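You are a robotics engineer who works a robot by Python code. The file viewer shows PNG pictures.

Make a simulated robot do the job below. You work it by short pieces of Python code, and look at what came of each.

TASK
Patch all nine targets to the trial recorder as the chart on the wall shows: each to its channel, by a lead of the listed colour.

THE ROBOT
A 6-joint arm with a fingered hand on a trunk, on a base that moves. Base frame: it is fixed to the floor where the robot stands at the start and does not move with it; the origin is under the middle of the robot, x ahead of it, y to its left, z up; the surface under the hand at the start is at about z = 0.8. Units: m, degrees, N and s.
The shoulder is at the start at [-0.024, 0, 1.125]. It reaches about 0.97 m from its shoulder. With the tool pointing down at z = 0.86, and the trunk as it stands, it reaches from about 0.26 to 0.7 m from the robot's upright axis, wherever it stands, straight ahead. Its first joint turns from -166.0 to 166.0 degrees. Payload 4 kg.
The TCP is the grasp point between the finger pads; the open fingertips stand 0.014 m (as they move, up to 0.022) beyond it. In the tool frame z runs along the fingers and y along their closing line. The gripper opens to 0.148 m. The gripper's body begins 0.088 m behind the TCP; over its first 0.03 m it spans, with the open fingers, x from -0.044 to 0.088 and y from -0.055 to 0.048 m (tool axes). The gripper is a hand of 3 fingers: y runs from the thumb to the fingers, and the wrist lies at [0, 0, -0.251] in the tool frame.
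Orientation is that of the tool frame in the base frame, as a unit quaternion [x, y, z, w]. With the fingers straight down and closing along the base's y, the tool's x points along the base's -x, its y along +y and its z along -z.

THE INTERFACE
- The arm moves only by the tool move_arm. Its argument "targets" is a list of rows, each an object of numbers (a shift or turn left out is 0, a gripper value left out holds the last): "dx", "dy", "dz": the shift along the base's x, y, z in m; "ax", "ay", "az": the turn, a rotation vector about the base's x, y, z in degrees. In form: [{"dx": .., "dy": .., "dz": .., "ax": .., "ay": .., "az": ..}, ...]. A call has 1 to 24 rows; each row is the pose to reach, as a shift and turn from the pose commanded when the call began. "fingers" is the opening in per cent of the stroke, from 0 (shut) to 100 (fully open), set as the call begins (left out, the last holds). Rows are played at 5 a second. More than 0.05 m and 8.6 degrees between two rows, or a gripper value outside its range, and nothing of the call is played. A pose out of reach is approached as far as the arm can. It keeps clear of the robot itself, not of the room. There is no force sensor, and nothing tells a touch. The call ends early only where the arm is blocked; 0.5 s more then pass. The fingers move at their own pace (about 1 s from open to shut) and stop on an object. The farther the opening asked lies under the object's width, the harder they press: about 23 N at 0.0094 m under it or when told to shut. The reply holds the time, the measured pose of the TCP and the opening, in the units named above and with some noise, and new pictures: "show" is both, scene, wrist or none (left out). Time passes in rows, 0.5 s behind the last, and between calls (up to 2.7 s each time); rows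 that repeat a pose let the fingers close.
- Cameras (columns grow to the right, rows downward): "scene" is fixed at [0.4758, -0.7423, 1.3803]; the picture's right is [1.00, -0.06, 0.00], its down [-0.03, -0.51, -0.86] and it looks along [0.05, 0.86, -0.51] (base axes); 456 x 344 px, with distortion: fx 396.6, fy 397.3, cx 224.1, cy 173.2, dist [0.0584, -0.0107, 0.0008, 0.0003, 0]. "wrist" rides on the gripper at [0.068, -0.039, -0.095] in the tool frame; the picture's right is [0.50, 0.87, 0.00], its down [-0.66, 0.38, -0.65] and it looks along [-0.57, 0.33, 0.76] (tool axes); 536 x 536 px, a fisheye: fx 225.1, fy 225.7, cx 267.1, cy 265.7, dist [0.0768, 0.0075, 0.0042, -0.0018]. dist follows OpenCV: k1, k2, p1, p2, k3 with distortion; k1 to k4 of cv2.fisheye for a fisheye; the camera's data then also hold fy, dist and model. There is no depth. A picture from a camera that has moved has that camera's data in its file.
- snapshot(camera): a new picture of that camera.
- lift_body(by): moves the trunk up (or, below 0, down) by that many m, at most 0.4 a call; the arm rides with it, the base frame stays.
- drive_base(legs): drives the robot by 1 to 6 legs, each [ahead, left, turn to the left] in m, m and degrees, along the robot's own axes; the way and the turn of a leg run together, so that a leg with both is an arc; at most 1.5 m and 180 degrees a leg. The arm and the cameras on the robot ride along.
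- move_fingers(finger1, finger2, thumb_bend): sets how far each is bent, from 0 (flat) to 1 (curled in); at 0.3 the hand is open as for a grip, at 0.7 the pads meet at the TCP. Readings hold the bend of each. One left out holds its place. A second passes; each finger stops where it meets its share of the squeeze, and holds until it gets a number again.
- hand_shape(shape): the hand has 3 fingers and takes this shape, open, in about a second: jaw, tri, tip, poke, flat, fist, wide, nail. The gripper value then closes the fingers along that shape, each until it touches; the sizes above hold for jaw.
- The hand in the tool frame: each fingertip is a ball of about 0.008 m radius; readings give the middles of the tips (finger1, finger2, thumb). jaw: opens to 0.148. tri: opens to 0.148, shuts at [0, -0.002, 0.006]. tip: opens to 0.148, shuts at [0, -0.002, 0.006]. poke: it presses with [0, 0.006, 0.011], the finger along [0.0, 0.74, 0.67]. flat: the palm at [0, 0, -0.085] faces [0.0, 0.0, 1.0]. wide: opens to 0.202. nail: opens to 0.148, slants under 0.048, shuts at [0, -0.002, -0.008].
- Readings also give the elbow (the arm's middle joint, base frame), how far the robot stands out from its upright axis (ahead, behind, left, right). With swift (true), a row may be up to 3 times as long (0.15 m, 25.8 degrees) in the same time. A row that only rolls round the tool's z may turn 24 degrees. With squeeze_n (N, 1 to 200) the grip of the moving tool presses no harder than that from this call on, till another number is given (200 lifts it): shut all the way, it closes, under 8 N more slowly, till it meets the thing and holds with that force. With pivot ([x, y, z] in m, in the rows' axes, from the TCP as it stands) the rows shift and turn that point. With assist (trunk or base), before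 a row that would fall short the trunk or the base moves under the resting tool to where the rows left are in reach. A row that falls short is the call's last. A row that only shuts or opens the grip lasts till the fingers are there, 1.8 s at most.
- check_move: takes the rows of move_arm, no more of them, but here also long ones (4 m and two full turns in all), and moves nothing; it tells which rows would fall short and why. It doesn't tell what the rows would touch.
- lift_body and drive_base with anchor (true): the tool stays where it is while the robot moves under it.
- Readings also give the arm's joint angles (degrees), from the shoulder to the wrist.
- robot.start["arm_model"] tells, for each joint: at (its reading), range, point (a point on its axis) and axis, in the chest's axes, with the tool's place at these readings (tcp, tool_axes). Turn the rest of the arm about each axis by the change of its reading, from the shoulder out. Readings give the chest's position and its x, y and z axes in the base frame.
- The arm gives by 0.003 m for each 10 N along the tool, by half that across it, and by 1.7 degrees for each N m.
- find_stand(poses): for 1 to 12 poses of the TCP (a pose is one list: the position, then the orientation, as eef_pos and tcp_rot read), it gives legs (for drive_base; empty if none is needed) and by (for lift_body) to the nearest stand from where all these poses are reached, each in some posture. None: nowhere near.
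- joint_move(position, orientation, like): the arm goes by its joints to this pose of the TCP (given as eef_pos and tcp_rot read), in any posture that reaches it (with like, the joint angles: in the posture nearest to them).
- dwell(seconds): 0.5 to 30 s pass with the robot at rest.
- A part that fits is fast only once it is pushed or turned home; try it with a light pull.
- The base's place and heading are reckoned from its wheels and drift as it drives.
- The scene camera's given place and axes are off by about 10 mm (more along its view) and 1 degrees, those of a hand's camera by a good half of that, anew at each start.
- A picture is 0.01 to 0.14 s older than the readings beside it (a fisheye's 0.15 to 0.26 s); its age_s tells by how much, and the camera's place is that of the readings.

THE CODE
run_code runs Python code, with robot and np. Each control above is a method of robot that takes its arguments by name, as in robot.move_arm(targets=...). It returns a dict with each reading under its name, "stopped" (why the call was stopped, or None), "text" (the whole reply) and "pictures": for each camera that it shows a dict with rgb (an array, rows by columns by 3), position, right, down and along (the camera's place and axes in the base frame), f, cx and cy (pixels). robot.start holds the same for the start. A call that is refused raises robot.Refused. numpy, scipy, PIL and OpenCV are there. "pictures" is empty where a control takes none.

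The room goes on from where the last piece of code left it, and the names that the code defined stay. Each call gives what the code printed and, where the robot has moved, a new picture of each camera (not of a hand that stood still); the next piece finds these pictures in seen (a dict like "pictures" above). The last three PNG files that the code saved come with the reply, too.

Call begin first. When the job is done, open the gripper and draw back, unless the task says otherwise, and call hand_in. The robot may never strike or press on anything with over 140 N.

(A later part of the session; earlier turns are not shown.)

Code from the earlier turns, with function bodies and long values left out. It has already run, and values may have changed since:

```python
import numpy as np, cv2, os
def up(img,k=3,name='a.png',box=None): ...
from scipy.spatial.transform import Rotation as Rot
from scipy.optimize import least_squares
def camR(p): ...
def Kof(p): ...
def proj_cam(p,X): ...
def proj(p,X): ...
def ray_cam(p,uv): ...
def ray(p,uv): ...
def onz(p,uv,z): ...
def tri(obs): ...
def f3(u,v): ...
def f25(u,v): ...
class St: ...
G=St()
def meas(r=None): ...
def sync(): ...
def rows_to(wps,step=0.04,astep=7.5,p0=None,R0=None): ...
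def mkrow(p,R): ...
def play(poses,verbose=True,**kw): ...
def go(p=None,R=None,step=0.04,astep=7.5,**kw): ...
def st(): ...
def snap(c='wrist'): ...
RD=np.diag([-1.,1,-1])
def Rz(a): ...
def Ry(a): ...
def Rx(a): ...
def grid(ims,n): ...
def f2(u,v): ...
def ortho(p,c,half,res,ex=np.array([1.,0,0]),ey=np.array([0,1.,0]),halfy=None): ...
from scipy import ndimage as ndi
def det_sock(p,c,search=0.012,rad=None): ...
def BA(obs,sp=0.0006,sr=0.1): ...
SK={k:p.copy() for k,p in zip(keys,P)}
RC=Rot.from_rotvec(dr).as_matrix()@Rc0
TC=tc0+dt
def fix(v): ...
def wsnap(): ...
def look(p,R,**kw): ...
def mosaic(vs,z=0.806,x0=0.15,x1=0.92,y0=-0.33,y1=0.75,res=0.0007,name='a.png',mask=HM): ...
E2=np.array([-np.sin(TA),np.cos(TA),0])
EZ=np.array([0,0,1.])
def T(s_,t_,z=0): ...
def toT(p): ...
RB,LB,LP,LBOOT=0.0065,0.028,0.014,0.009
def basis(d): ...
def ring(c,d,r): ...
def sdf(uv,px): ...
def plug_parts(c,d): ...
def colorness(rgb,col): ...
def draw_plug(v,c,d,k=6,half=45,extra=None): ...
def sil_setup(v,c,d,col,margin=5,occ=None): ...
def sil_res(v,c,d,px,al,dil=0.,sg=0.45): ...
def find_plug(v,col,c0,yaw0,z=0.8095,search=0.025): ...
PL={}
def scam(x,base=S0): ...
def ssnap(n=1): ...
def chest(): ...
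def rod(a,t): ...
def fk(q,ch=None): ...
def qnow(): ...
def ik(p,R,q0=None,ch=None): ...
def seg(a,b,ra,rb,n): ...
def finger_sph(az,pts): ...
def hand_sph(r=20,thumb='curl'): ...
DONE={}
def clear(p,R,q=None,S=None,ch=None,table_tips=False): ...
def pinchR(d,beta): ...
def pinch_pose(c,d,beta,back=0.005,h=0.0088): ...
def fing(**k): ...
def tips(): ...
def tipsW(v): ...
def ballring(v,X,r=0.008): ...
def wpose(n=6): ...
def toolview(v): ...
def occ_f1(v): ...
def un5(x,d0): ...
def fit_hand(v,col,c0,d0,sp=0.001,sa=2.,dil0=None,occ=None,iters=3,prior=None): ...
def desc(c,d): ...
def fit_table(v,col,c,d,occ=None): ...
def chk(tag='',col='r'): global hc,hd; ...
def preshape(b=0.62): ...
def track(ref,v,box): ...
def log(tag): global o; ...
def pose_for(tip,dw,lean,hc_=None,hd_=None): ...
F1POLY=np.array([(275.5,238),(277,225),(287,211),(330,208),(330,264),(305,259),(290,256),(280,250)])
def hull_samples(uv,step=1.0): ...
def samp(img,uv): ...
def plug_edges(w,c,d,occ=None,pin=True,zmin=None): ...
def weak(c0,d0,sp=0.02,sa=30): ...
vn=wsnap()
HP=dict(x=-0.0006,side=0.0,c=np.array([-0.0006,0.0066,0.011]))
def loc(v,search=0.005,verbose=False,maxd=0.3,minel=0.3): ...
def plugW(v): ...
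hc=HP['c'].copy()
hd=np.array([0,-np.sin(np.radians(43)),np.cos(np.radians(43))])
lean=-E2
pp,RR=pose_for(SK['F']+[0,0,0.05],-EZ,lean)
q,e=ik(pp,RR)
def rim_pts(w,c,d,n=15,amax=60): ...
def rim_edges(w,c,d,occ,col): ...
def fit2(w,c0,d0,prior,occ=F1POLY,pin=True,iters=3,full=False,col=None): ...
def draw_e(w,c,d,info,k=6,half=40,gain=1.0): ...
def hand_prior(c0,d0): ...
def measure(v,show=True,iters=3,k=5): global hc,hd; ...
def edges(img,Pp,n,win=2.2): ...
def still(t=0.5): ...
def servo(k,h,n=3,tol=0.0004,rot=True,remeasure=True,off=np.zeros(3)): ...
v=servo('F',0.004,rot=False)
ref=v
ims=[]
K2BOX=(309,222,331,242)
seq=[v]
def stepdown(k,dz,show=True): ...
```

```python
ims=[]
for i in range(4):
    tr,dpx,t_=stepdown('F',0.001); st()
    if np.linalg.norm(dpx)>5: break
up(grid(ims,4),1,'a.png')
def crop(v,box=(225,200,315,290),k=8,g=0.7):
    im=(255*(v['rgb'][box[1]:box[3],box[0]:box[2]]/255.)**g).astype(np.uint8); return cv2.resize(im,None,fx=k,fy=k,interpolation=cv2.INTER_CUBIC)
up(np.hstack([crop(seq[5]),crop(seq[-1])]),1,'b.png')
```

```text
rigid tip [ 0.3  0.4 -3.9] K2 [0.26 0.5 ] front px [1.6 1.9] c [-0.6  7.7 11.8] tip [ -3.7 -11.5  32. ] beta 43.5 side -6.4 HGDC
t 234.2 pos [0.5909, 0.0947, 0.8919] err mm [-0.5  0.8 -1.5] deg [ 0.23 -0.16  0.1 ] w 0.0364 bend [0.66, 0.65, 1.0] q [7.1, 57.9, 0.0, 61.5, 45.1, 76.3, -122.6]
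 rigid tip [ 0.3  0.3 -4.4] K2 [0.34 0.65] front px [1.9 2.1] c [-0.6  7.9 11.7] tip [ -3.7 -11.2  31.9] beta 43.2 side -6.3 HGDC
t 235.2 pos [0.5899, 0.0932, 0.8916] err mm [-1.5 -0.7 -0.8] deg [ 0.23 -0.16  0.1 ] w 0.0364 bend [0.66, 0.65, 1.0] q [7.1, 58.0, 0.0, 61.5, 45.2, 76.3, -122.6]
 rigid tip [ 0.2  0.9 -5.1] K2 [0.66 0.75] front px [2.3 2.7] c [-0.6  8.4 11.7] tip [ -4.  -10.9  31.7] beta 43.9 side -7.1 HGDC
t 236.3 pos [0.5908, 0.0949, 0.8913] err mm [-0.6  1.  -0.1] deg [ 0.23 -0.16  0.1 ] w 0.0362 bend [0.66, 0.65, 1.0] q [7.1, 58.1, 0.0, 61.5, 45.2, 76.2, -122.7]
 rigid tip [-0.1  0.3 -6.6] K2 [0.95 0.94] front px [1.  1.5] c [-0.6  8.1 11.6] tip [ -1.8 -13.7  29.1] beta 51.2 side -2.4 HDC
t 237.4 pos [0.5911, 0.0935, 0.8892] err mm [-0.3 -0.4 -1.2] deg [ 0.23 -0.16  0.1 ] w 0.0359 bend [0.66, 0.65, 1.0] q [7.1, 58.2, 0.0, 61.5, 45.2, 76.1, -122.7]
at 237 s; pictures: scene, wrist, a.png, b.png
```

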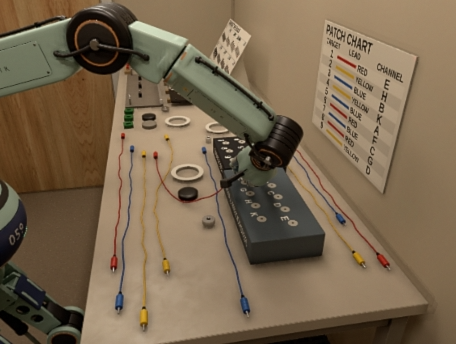

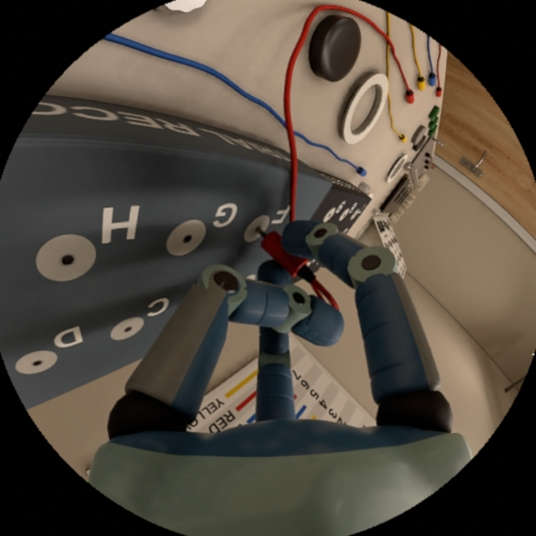

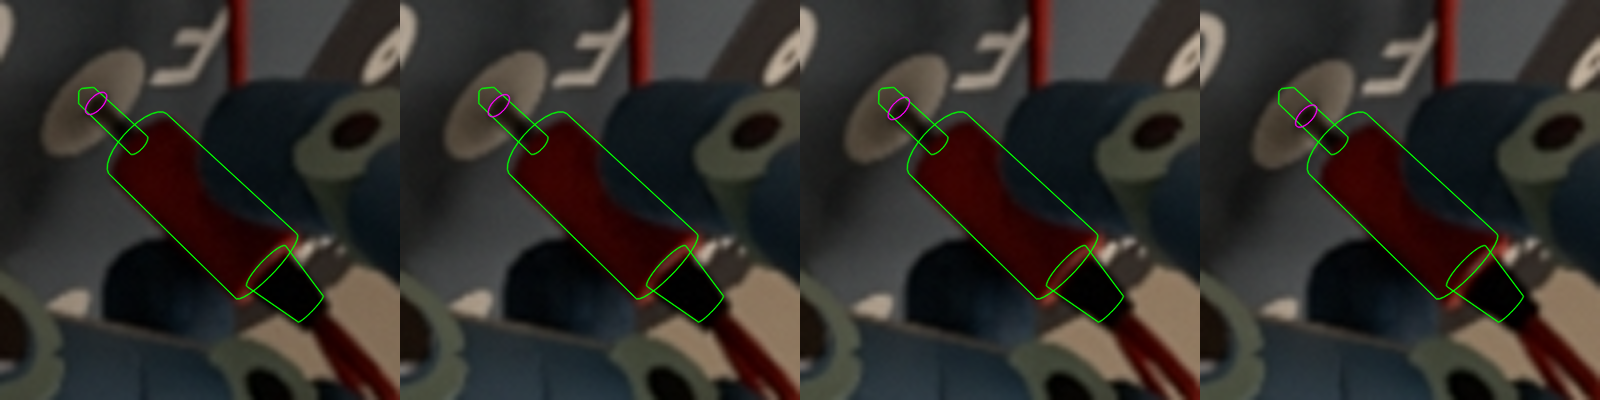

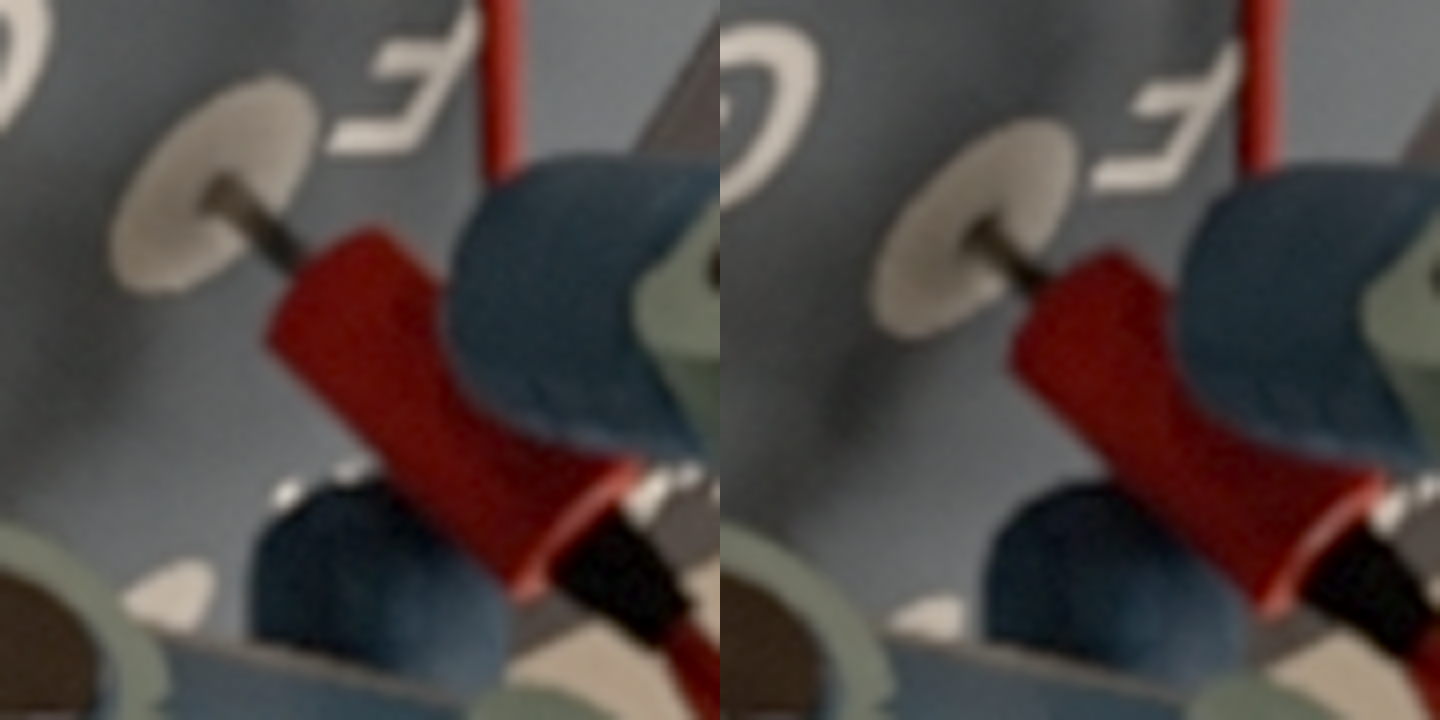

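```python
def sock_plug(k,x):
    d=np.array([x[1],x[2],-1.]); d/=np.linalg.norm(d); return SK[k]-d*(x[0]+LB/2),d
def gap(v,k,col,g0=0.008,occ=F1POLY,st_=4.):
    oc=(lambda px:sdf(occ,px)<0.5) if occ is not None else None
    px,al=sil_setup(v,*sock_plug(k,[g0,0,0]),col,12,oc)
    gs=np.arange(-0.002,0.016,0.001); cost=[np.sum(sil_res(v,*sock_plug(k,[g,0,0]),px,al)**2) for g in gs]
    x=np.array([gs[int(np.argmin(cost))],0,0,0])
    for it in range(2):
        px,al=sil_setup(v,*sock_plug(k,x),col,4,oc)
        so=least_squares(lambda x:np.r_[sil_res(v,*sock_plug(k,x),px,al,x[3])/0.3,x[1:3]/np.radians(st_)*3,x[3]/0.3],x,x_scale=[1e-3,0.05,0.05,1],loss='soft_l1'); x=so.x
    return x,np.sqrt(np.mean((so.fun[:-3]*0.3)**2))
for vv in seq[4:]: x,e=gap(vv,'F','r'); print(np.round(x[0]*1e3,1),np.round(np.degrees(x[1:3]),1),round(e,2))
def push(k,dz,col):
    go(G.p+[0,0,-dz],step=0.002); v=loc(still()); seq.append(v); x,e=gap(v,k,col); tip0=plugW(v)[0]
    print(' rigid tip',np.round((tip0-SK[k])*1e3,1),'K2',track(ref,v,K2BOX),'gap %.1f'%(x[0]*1e3),'tilt',np.round(np.degrees(x[1:3]),1),round(e,2),'lag %.1f'%((x[0]-0.014-(tip0-SK[k])[2])*1e3),''.join(v['loc']))
    ims.append(draw_plug(v,*sock_plug(k,x),k=4,half=50)); return x[0],x[0]-0.014-(tip0-SK[k])[2]
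ims=[]
for i in range(8):
    g,lag=push('F',0.0015,'r')
    if lag>0.006 or g<0.0005: break
up(grid(ims,4),1,'a.png')
```

```text
14.1 [-1.9 -2.6] 0.16
13.0 [-2.1 -3. ] 0.15
12.2 [-2.9 -3.7] 0.12
11.8 [-2.8 -3.5] 0.13
11.2 [-3.1 -3.9] 0.12
10.9 [-3.  -3.5] 0.13
10.8 [-2.3 -3.8] 0.13
10.0 [-1.3 -3.6] 0.13
 rigid tip [ 0.1  0.1 -7.6] K2 [1.01 1.07] gap 10.2 tilt [-1.7 -4.5] 0.13 lag 3.8 HGDC
 rigid tip [-0.   0.4 -9.4] K2 [0.91 1.19] gap 10.1 tilt [-0.3 -4.5] 0.13 lag 5.5 HDC
 rigid tip [  0.   -0.3 -11. ] K2 [0.89 1.33] gap 10.3 tilt [-0.  -4.3] 0.13 lag 7.3 HDC
at 241 s; pictures: scene, wrist, a.png
```

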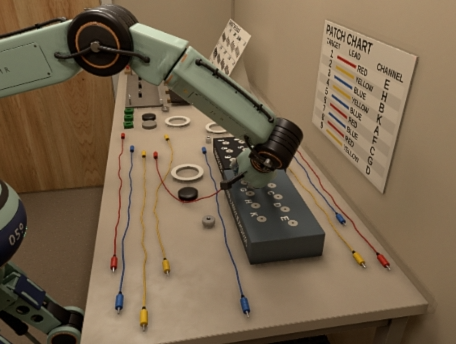

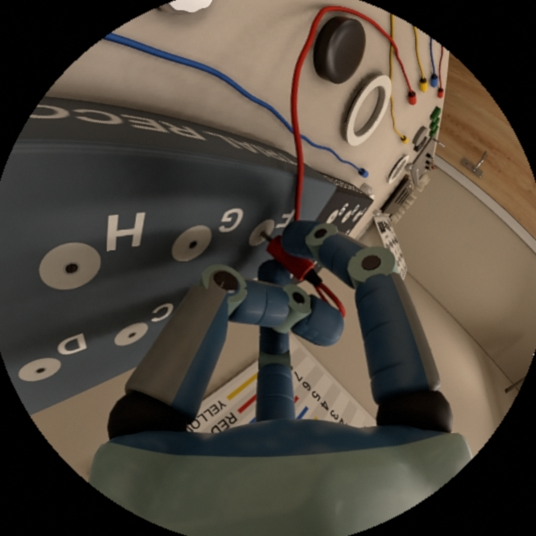

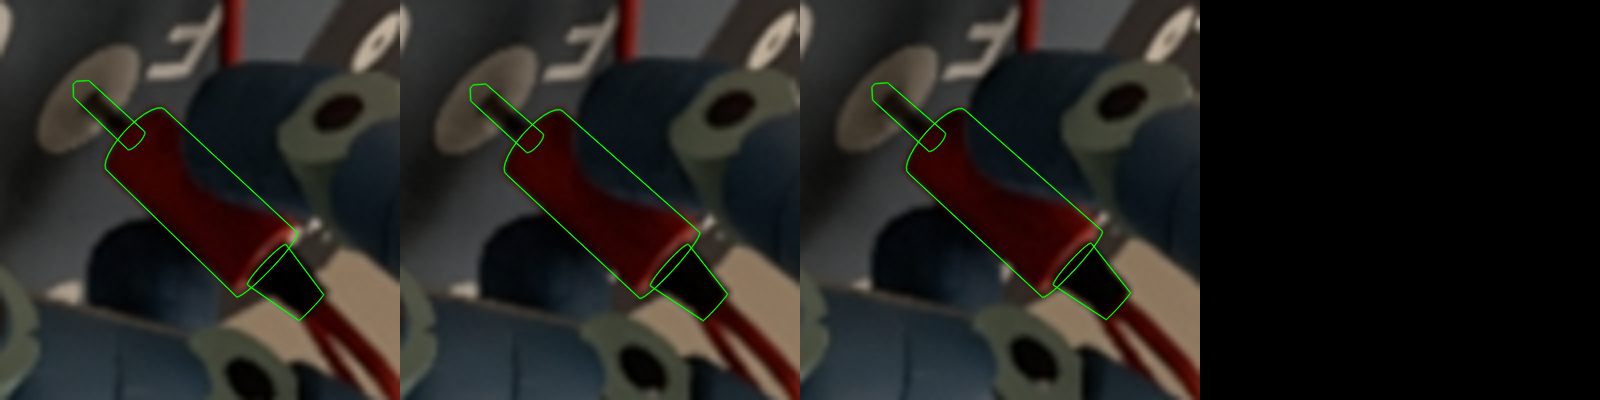

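```python
ims=[]
r=go(squeeze_n=200); print(r['text'][:400])
for b in (0.72,0.8):
    r=fing(finger1=b,finger2=b); print(r['text'].split('joint angles')[0].replace('\n',' | '))
    v=loc(still()); x,e=gap(v,'F','r'); print(b,'K2',track(ref,v,K2BOX),x,e); ims.append(crop(v,(225,195,345,315),5))
up(np.hstack(ims),1,'a.png')
```

```text
clock: 241.0
eef_pos: [0.5911, 0.093, 0.8859]
tcp_rot: [-0.039, 0.922, 0.382, -0.059]
width: 0.0363
shape: fingers
bend: [0.66, 0.65, 1.0]
fingertips: [[0.0103, 0.0071, 0.0078], [-0.0136, 0.0092, 0.0062], [-0.0003, 0.0276, -0.038]]
joint angles: [7.2, 58.7, 0.0, 61.3, 45.3, 75.9, -123.0]
elbow: [0.3341, -0.0416, 1.2438]
joints allow a turn about the tool's z of: [290.0, -50.0]
trunk travel left (d
clock: 241.9 | eef_pos: [0.5912, 0.0928, 0.8856] | tcp_rot: [-0.039, 0.922, 0.382, -0.059] | width: 0.0378 | shape: fingers | bend: [0.69, 0.67, 1.0] | fingertips: [[0.0084, 0.003, 0.006], [-0.0124, 0.0057, 0.0074], [0.0001, 0.0283, -0.0393]] | 
0.72 K2 [-7.7   0.58] [ 0.0116 -0.0471 -0.177  -2.4488] 0.3108845825128562
clock: 243.3 | eef_pos: [0.5915, 0.0948, 0.8862] | tcp_rot: [-0.039, 0.921, 0.383, -0.059] | width: 0.0398 | shape: fingers | bend: [0.7, 0.68, 1.0] | fingertips: [[0.0096, 0.0001, 0.0045], [-0.0107, 0.0041, 0.0055], [-0.0001, 0.0267, -0.0409]] | 
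0.8 K2 [-8.94 -1.71] [ 0.0113 -0.0342 -0.189  -2.6386] 0.31778089040277174
at 244 s; pictures: scene, wrist, a.png
```

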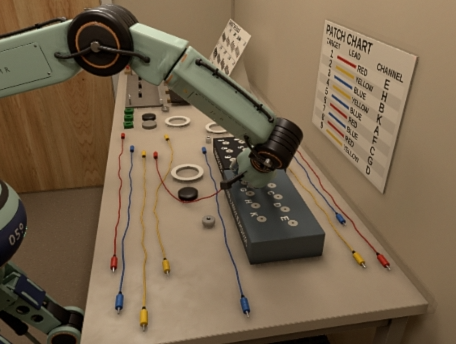

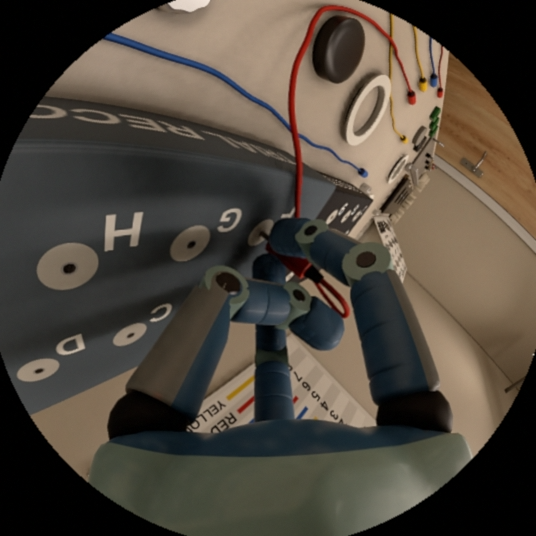

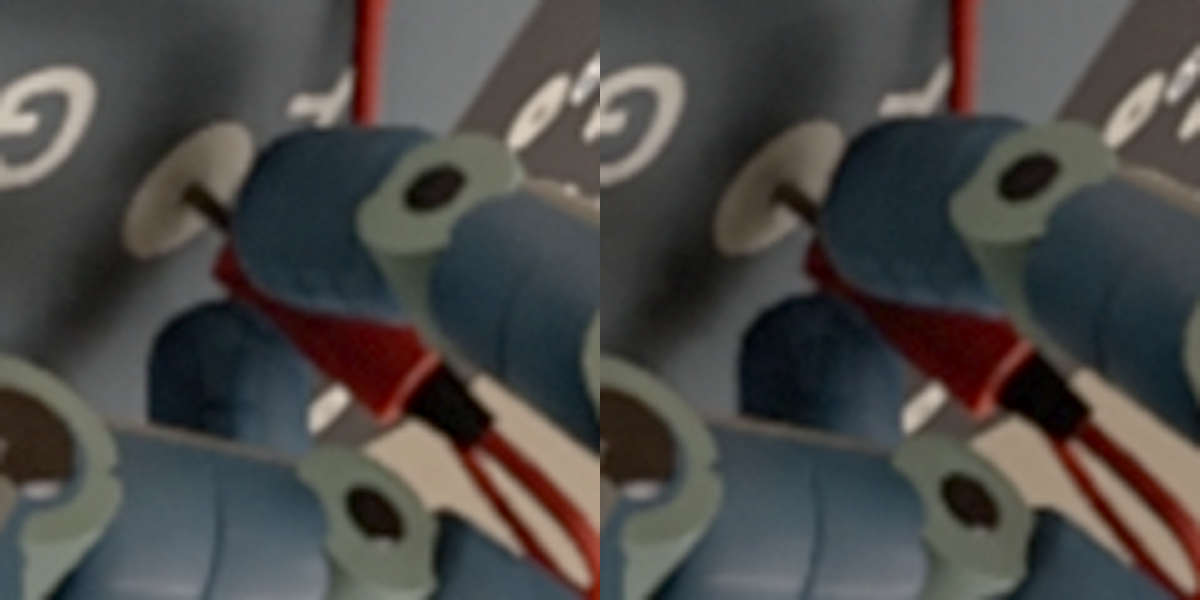

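```python
ims=[]
fing(finger1=0.58,finger2=0.58); v=loc(still()); x,e=gap(v,'F','r',occ=None); print(x,e); ims.append(draw_plug(v,*sock_plug('F',x),k=6,half=60))
go(G.p+lean*0.03+[0,0,0.015],step=0.01); v=loc(still()); x,e=gap(v,'F','r',occ=None); print(x,e); ims.append(draw_plug(v,*sock_plug('F',x),k=6,half=60))
go(G.p+lean*0.02+[0,0,0.06],step=0.02)
up(np.hstack(ims),1,'a.png')
```

```text
[ 0.0099 -0.0561 -0.0576 -0.0978] 0.1535621378890796
[ 0.0101 -0.0597 -0.0679 -0.0355] 0.16136902103331088
at 248 s; pictures: scene, wrist, a.png
```

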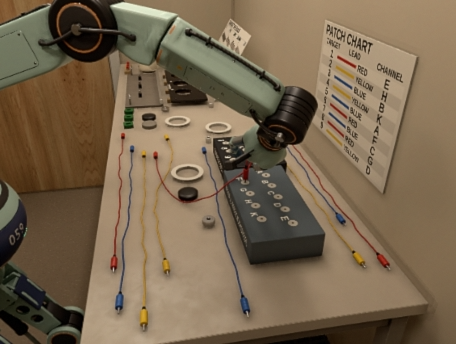

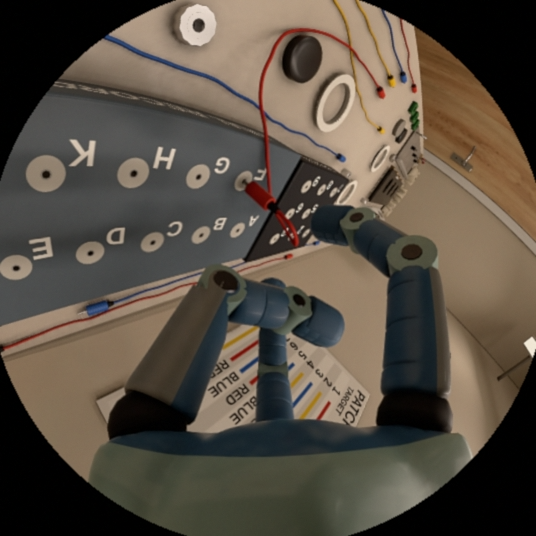

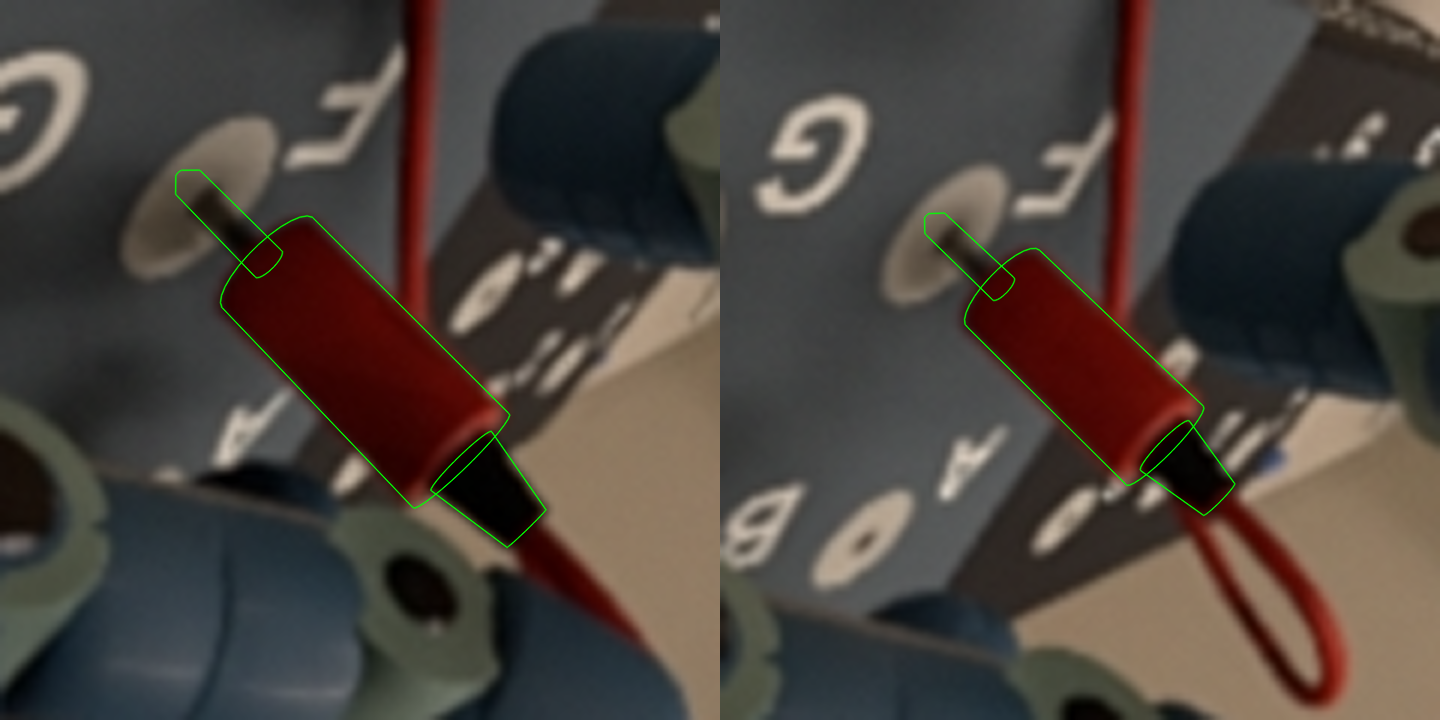

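```python
go(G.p+[0,0,0.04]); go(SK['F']+[-0.02,-0.03,0.17],Rz(-30)@RD)
G.last=robot.hand_shape(shape='tip'); go(fingers=100)
va=loc(look(SK['F']+[0,0,0.11],Rz(-30)@RD),verbose=True)
x,e=gap(va,'F','r',occ=None); print(x,e)
vb=loc(look(SK['F']+[0,0,0.11],Rz(-120)@RD),verbose=True)
x2,e=gap(vb,'F','r',occ=None); print(x2,e)
up(np.hstack([draw_plug(va,*sock_plug('F',x),k=4,half=100),draw_plug(vb,*sock_plug('F',x2),k=4,half=100)]),1,'a.png')
```

```text
t 253.9 pos [0.5886, 0.1069, 0.9729] err mm [-1.  -0.2 -1.4] deg [ 0.11 -0.03  0.09] w 0.1477 bend [0.3, 0.3, 0.3] q [-10.2, 39.5, 0.0, 71.2, -1.4, 61.8, -49.3]
loc HGDCB86 [-0.5  0.  -0.2] [-0.02  0.02  0.07] 0.05
[ 0.0091 -0.0915 -0.0516 -0.5423] 0.2996751406623818
t 257.1 pos [0.5881, 0.1084, 0.9738] err mm [-1.5  1.3 -0.5] deg [-0.06  0.1   0.1 ] w 0.1477 bend [0.3, 0.3, 0.3] q [-10.2, 39.7, 0.0, 70.8, -1.6, 62.2, 40.8]
loc HGDCBA96 [-0.1  0.2 -0.2] [0.14 0.   0.  ] 0.11
[ 0.0081 -0.0654 -0.0061 -0.7516] 0.31802088514150534
at 257 s; pictures: scene, wrist, a.png
```

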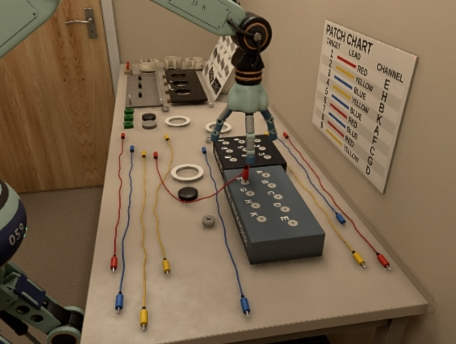

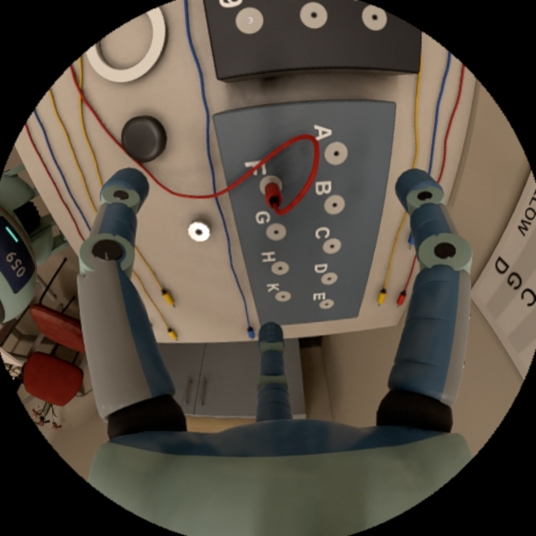

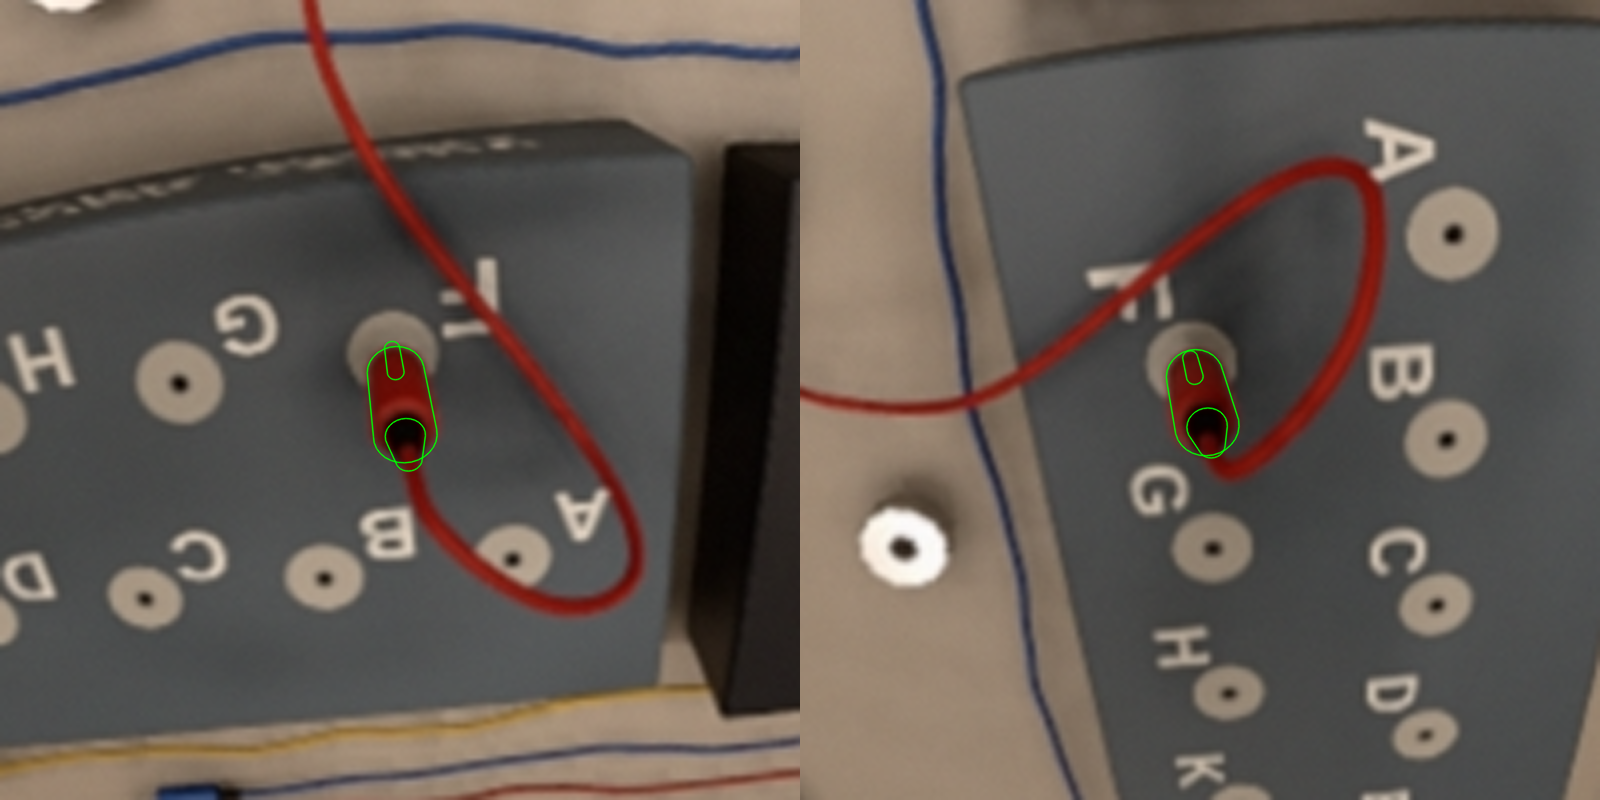

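```python
Rc_=Rz(-30)@RD
go(SK['F']+[0,0,0.11],Rc_); go(fingers=22)
ims=[]
go(SK['F']+[0.001,0.001,0.06],Rc_,step=0.015); v=loc(still(),verbose=True); print(v['tcp']-G.p)
go(SK['F']+[0.0015,0.001,0.036],Rc_,step=0.01); v=loc(still(),verbose=True); print(v['tcp']-G.p,tips()*1e3)
x,e=gap(v,'F','r',occ=None); print(x,e); ims.append(draw_plug(v,*sock_plug('F',x),k=6,half=60))
go(fingers=0); v=loc(still(),verbose=True); st(); print(tips()*1e3)
x,e=gap(v,'F','r',occ=None); print(x,e); ims.append(draw_plug(v,*sock_plug('F',x),k=6,half=60))
up(np.hstack(ims),1,'a.png')
```

```text
loc KHBA985 [-0.2 -0.2  0.8] [-0.09  0.05 -0.02] 0.16
[-0.0004  0.0004 -0.0012]
loc KECA9852 [ 0.1 -0.9  0.9] [-0.03 -0.   -0.12] 0.1
[-0.0009  0.0002 -0.0012] [[ 21.   12.7   6.3]
 [-21.3  12.3   5.8]
 [  0.1 -24.2   6. ]]
[ 0.0087 -0.1035 -0.062  -0.03  ] 0.19422295437081685
loc KHEA98652 [-0.  -0.8  0.9] [-0.04 -0.02 -0.13] 0.11
t 267.4 pos [0.5907, 0.1076, 0.8981] err mm [-0.4 -0.5 -2.2] deg [ 0.11 -0.03 -0.02] w 0.0087 bend [0.68, 0.68, 0.67] q [-10.1, 45.4, 0.0, 73.0, -1.6, 54.1, -49.1]
[[  9.9   6.2   6.2]
 [ -9.9   5.8   6.9]
 [  0.3 -10.4   4.6]]
[ 0.0087 -0.0612 -0.0541 -1.1278] 0.3852430293799563
at 267 s; pictures: scene, wrist, a.png
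```

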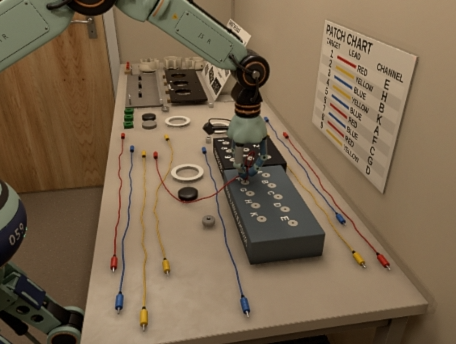

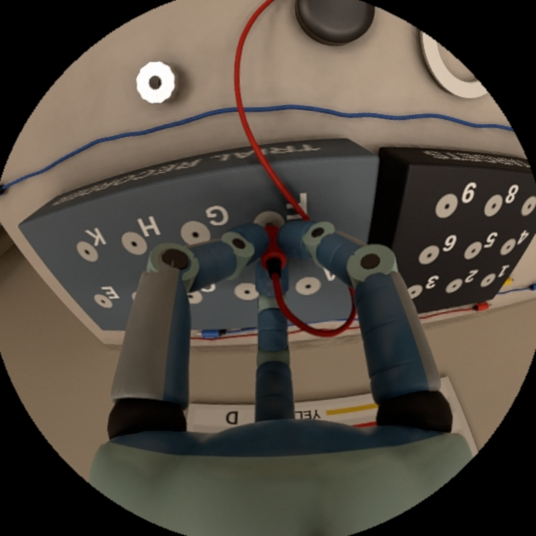

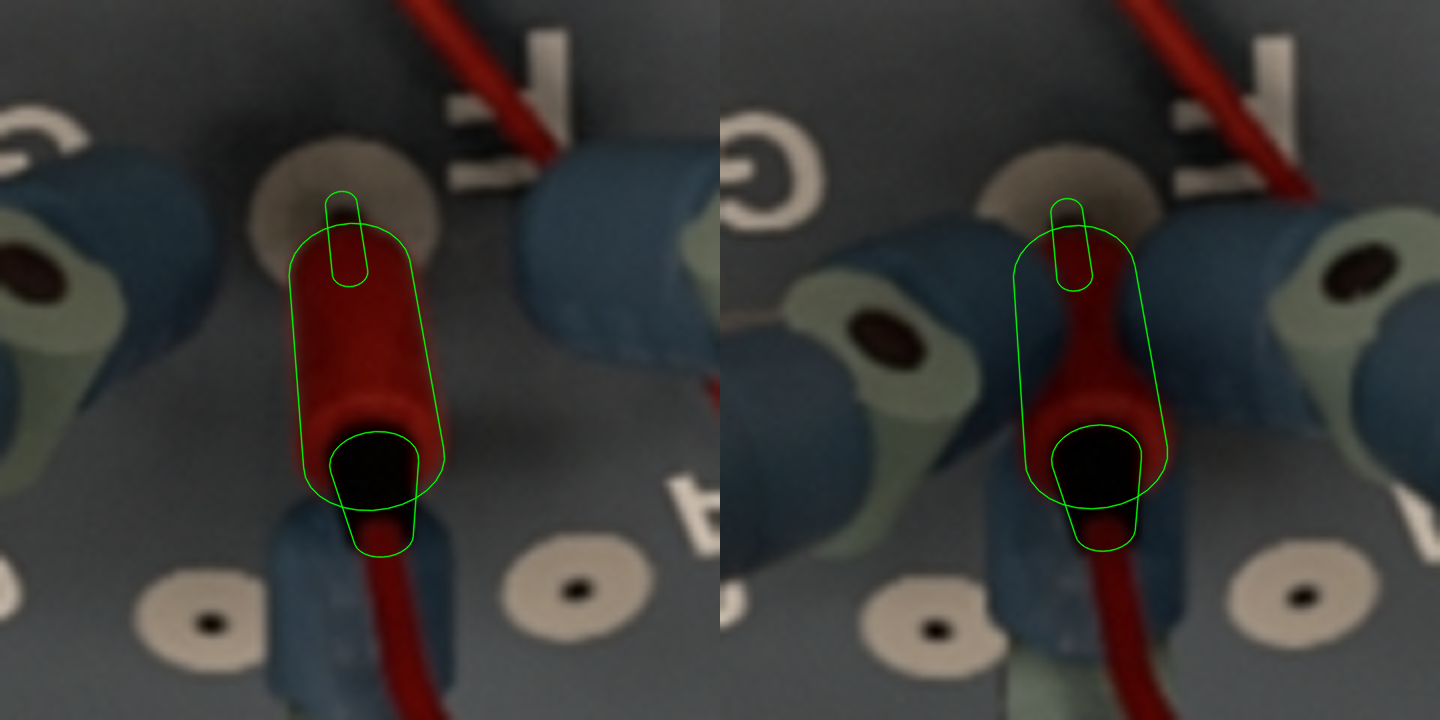

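```python
ims=[]
cen=tips().mean(0); print(cen)
e=SK['F']-(v['tcp']+v['Rt']@cen); print(e)
go(G.p+[e[0],e[1],0]); v=loc(still()); ref=v; z0=v['tcp'][2]
for i in range(7):
    go(G.p+[0,0,-0.002],step=0.002); v=loc(still())
    print('cmd',round((G.p[2]-SK['F'][2])*1e3,1),'tcp',np.round((v['tcp']-SK['F'])*1e3,1),'boot',track(ref,v,(262,250,288,272)),'K2',track(ref,v,K2BOX),G.last['width'])
    ims.append(crop(v,(225,195,325,295),4))
    if np.linalg.norm(track(ref,v,(262,250,288,272)))>4: break
up(grid(ims,4),1,'a.png')
```

```text
[0.0001 0.0005 0.0059]
[-0.0009 -0.0019 -0.0287]
cmd 34.0 tcp [ 0.5  0.2 33.8] boot [0.06 0.23] K2 [ 0.01 -0.02] 0.0088
cmd 32.0 tcp [ 0.2  0.1 32.1] boot [0.03 0.17] K2 [ 0.04 -0.01] 0.0088
cmd 30.0 tcp [ 0.4 -0.1 30.4] boot [-0.14  0.25] K2 [ 0.08 -0.06] 0.0095
cmd 28.0 tcp [ 0.6  0.2 29.7] boot [0.02 0.47] K2 [ 0.1  -0.06] 0.0095
cmd 26.0 tcp [ 0.5  0.4 28.6] boot [0.12 0.68] K2 [0.23 0.29] 0.0094
cmd 24.0 tcp [ 0.4  0.5 27.4] boot [-0.05  0.99] K2 [0.19 0.4 ] 0.0098
cmd 22.0 tcp [ 0.3  0.3 24.6] boot [-0.2   0.84] K2 [0.22 0.47] 0.0098
at 276 s; pictures: scene, wrist, a.png
```

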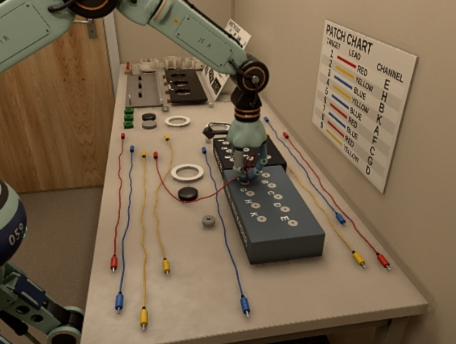

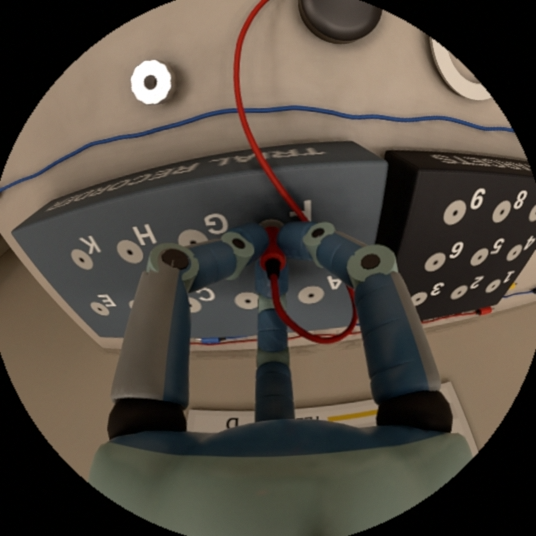

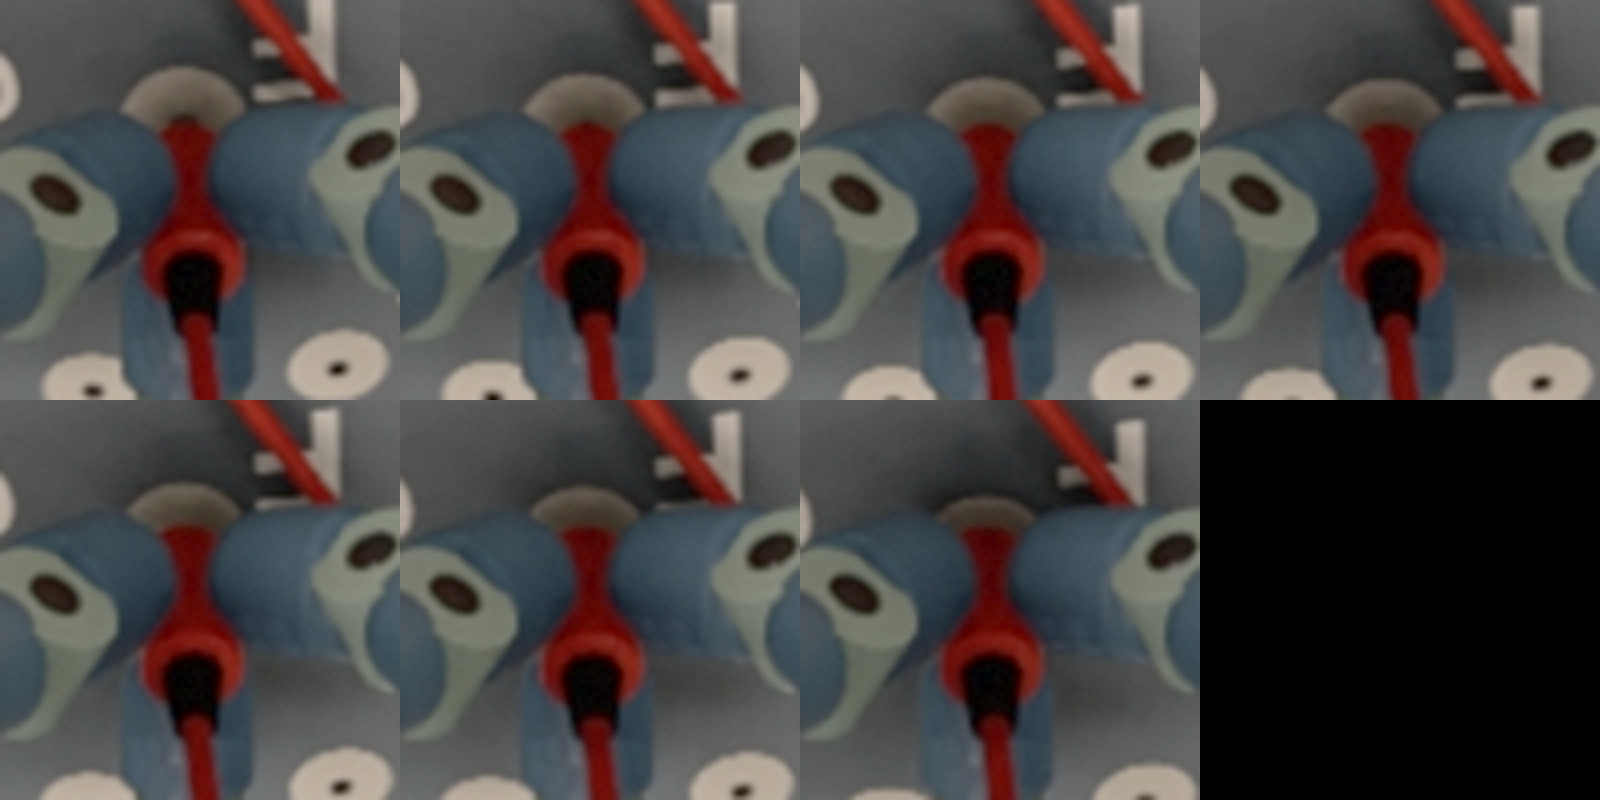

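```python
ims=[]
for i in range(4):
    go(G.p+[0,0,-0.0015],step=0.002); v=loc(still())
    print('cmd',round((G.p[2]-SK['F'][2])*1e3,1),'tcp',np.round((v['tcp']-SK['F'])*1e3,1),'boot',track(ref,v,(262,250,288,272)),'K2',track(ref,v,K2BOX),G.last['width'])
    ims.append(crop(v,(225,195,325,295),4))
    if np.linalg.norm(track(ref,v,(262,250,288,272)))>3 or v['tcp'][2]-G.p[2]>0.006: break
go(G.p+[0,0,0.006],step=0.002); go(fingers=22); v=loc(still(),verbose=True)
x,e=gap(v,'F','r',occ=None,g0=0.002); print(x,e); 
up(grid(ims,4),1,'a.png'); up(draw_plug(v,*sock_plug('F',x),k=8,half=50),1,'b.png')
```

```text
cmd 20.5 tcp [ 0.3  0.3 23.4] boot [-0.18  0.87] K2 [0.16 0.45] 0.0098
cmd 19.0 tcp [ 0.3  0.3 23.2] boot [-0.25  1.03] K2 [0.16 0.46] 0.01
cmd 17.5 tcp [ 0.2  0.1 22.8] boot [-0.12  1.49] K2 [ 0.24 -0.02] 0.0101
cmd 16.0 tcp [ 0.2  0.2 22.7] boot [-0.35  1.78] K2 [0.07 0.03] 0.0103
loc KECA98652 [0.4 0.5 0.2] [-0.07  0.11  0.11] 0.08
[ 0.0005 -0.026  -0.0027 -0.0578] 0.2078991552350792
at 282 s; pictures: scene, wrist, a.png, b.png
```

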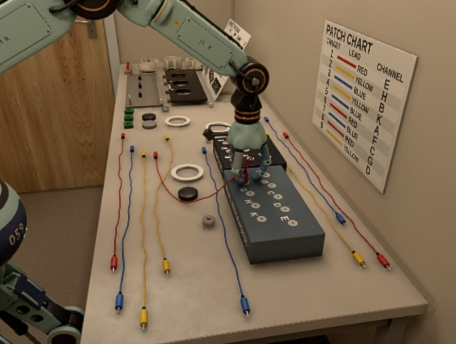

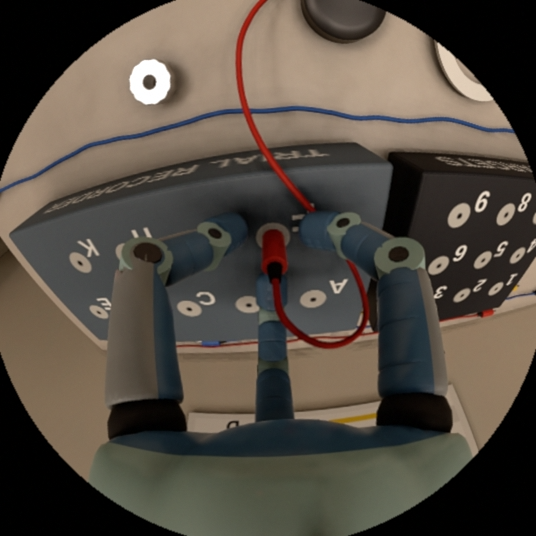

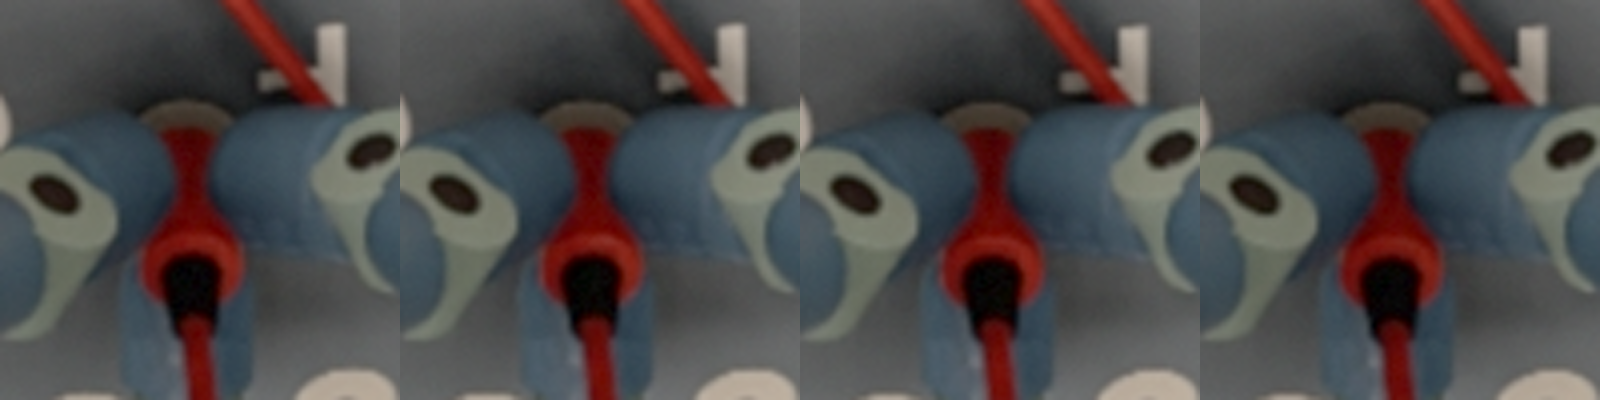

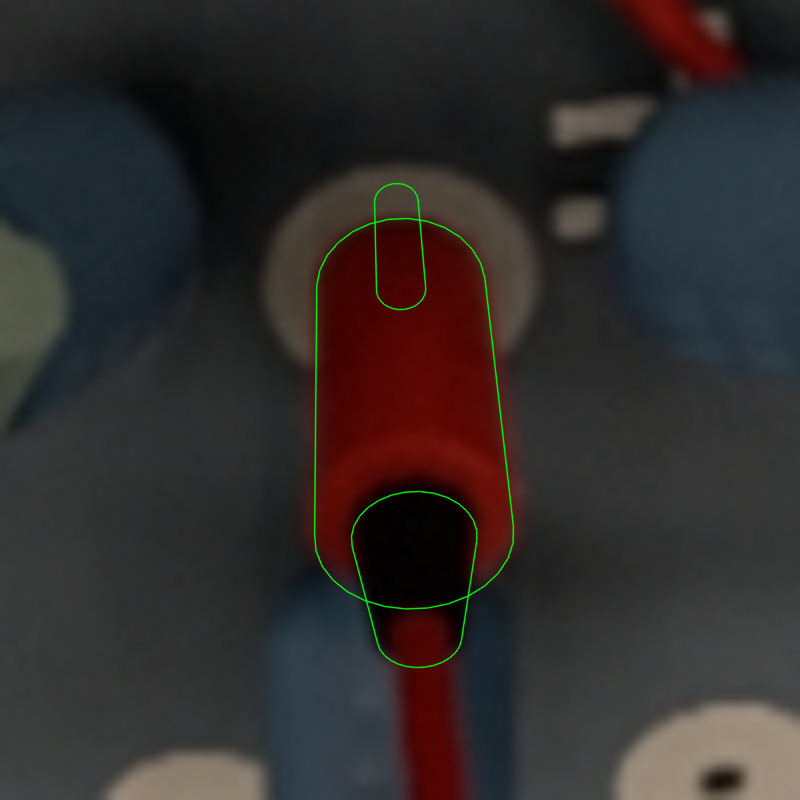

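```python
go(fingers=0); v=loc(still()); z0=v['tcp'][2]; ref=v
go(G.p+[0,0,0.002],step=0.002); v=loc(still()); print('pull: hand rose',(v['tcp'][2]-z0)*1e3,track(ref,v,(262,250,288,272)))
go(G.p+[0,0,-0.006],step=0.002); v=loc(still()); print('push',(v['tcp'][2]-z0)*1e3)
go(G.p+[0,0,0.004],step=0.002); go(fingers=20); v=loc(still()); print(gap(v,'F','r',occ=None,g0=0.002))
go(G.p+[0,0,0.12],step=0.02); DONE['F']='r2'
def q4(R): return list(Rot.from_matrix(R).as_quat())
for nm,ps in {'chuck1':[list(SK['1']+[0,0,0.12])+q4(RD),list(SK['1']+[0,0,0.02])+q4(RD)],
  'r3L':[list(PL['r3L'][0])+q4(Ry(-30)@RD)],'b3L':[list(PL['b3L'][0])+q4(Ry(-30)@RD)],'r3R':[list(PL['r3R'][0])+q4(Ry(-30)@RD)],'r3Rv':[list(PL['r3R'][0])+q4(RD)]}.items():
    print(nm,robot.find_stand(poses=[[float(a) for a in q] for q in ps])['text'])
v=look([0.45,0.1,1.05],Rz(-210)@RD); up(v['rgb'],2,'a.png')
```

```text
pull: hand rose 1.2711369996967203 [0.31 0.21]
push 0.5102425162830659
(array([ 0.0015, -0.0446, -0.0225, -0.0801]), np.float64(0.19328213922159623))
chuck1 legs: [[0.15, 0.15, 0.0]]
by: -0.1
r3L legs: [[0.075, 0.45, 0.0]]
by: 0.0
b3L legs: [[0.075, 0.525, 0.0]]
by: 0.0
r3R legs: [[0.15, 0.0, 0.0]]
by: -0.1
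r3Rv legs: [[0.525, -0.525, 0.0]]
by: 0.0
t 296.3 pos [0.489, 0.1051, 1.0364] err mm [ 39.    5.1 -13.6] deg [ -1.16  -0.67 -53.26] w 0.0313 bend [0.62, 0.62, 0.62] q [-12.8, 20.9, 0.0, 93.5, -3.4, 58.3, -172.2]
at 296 s; pictures: scene, wrist, a.png
```

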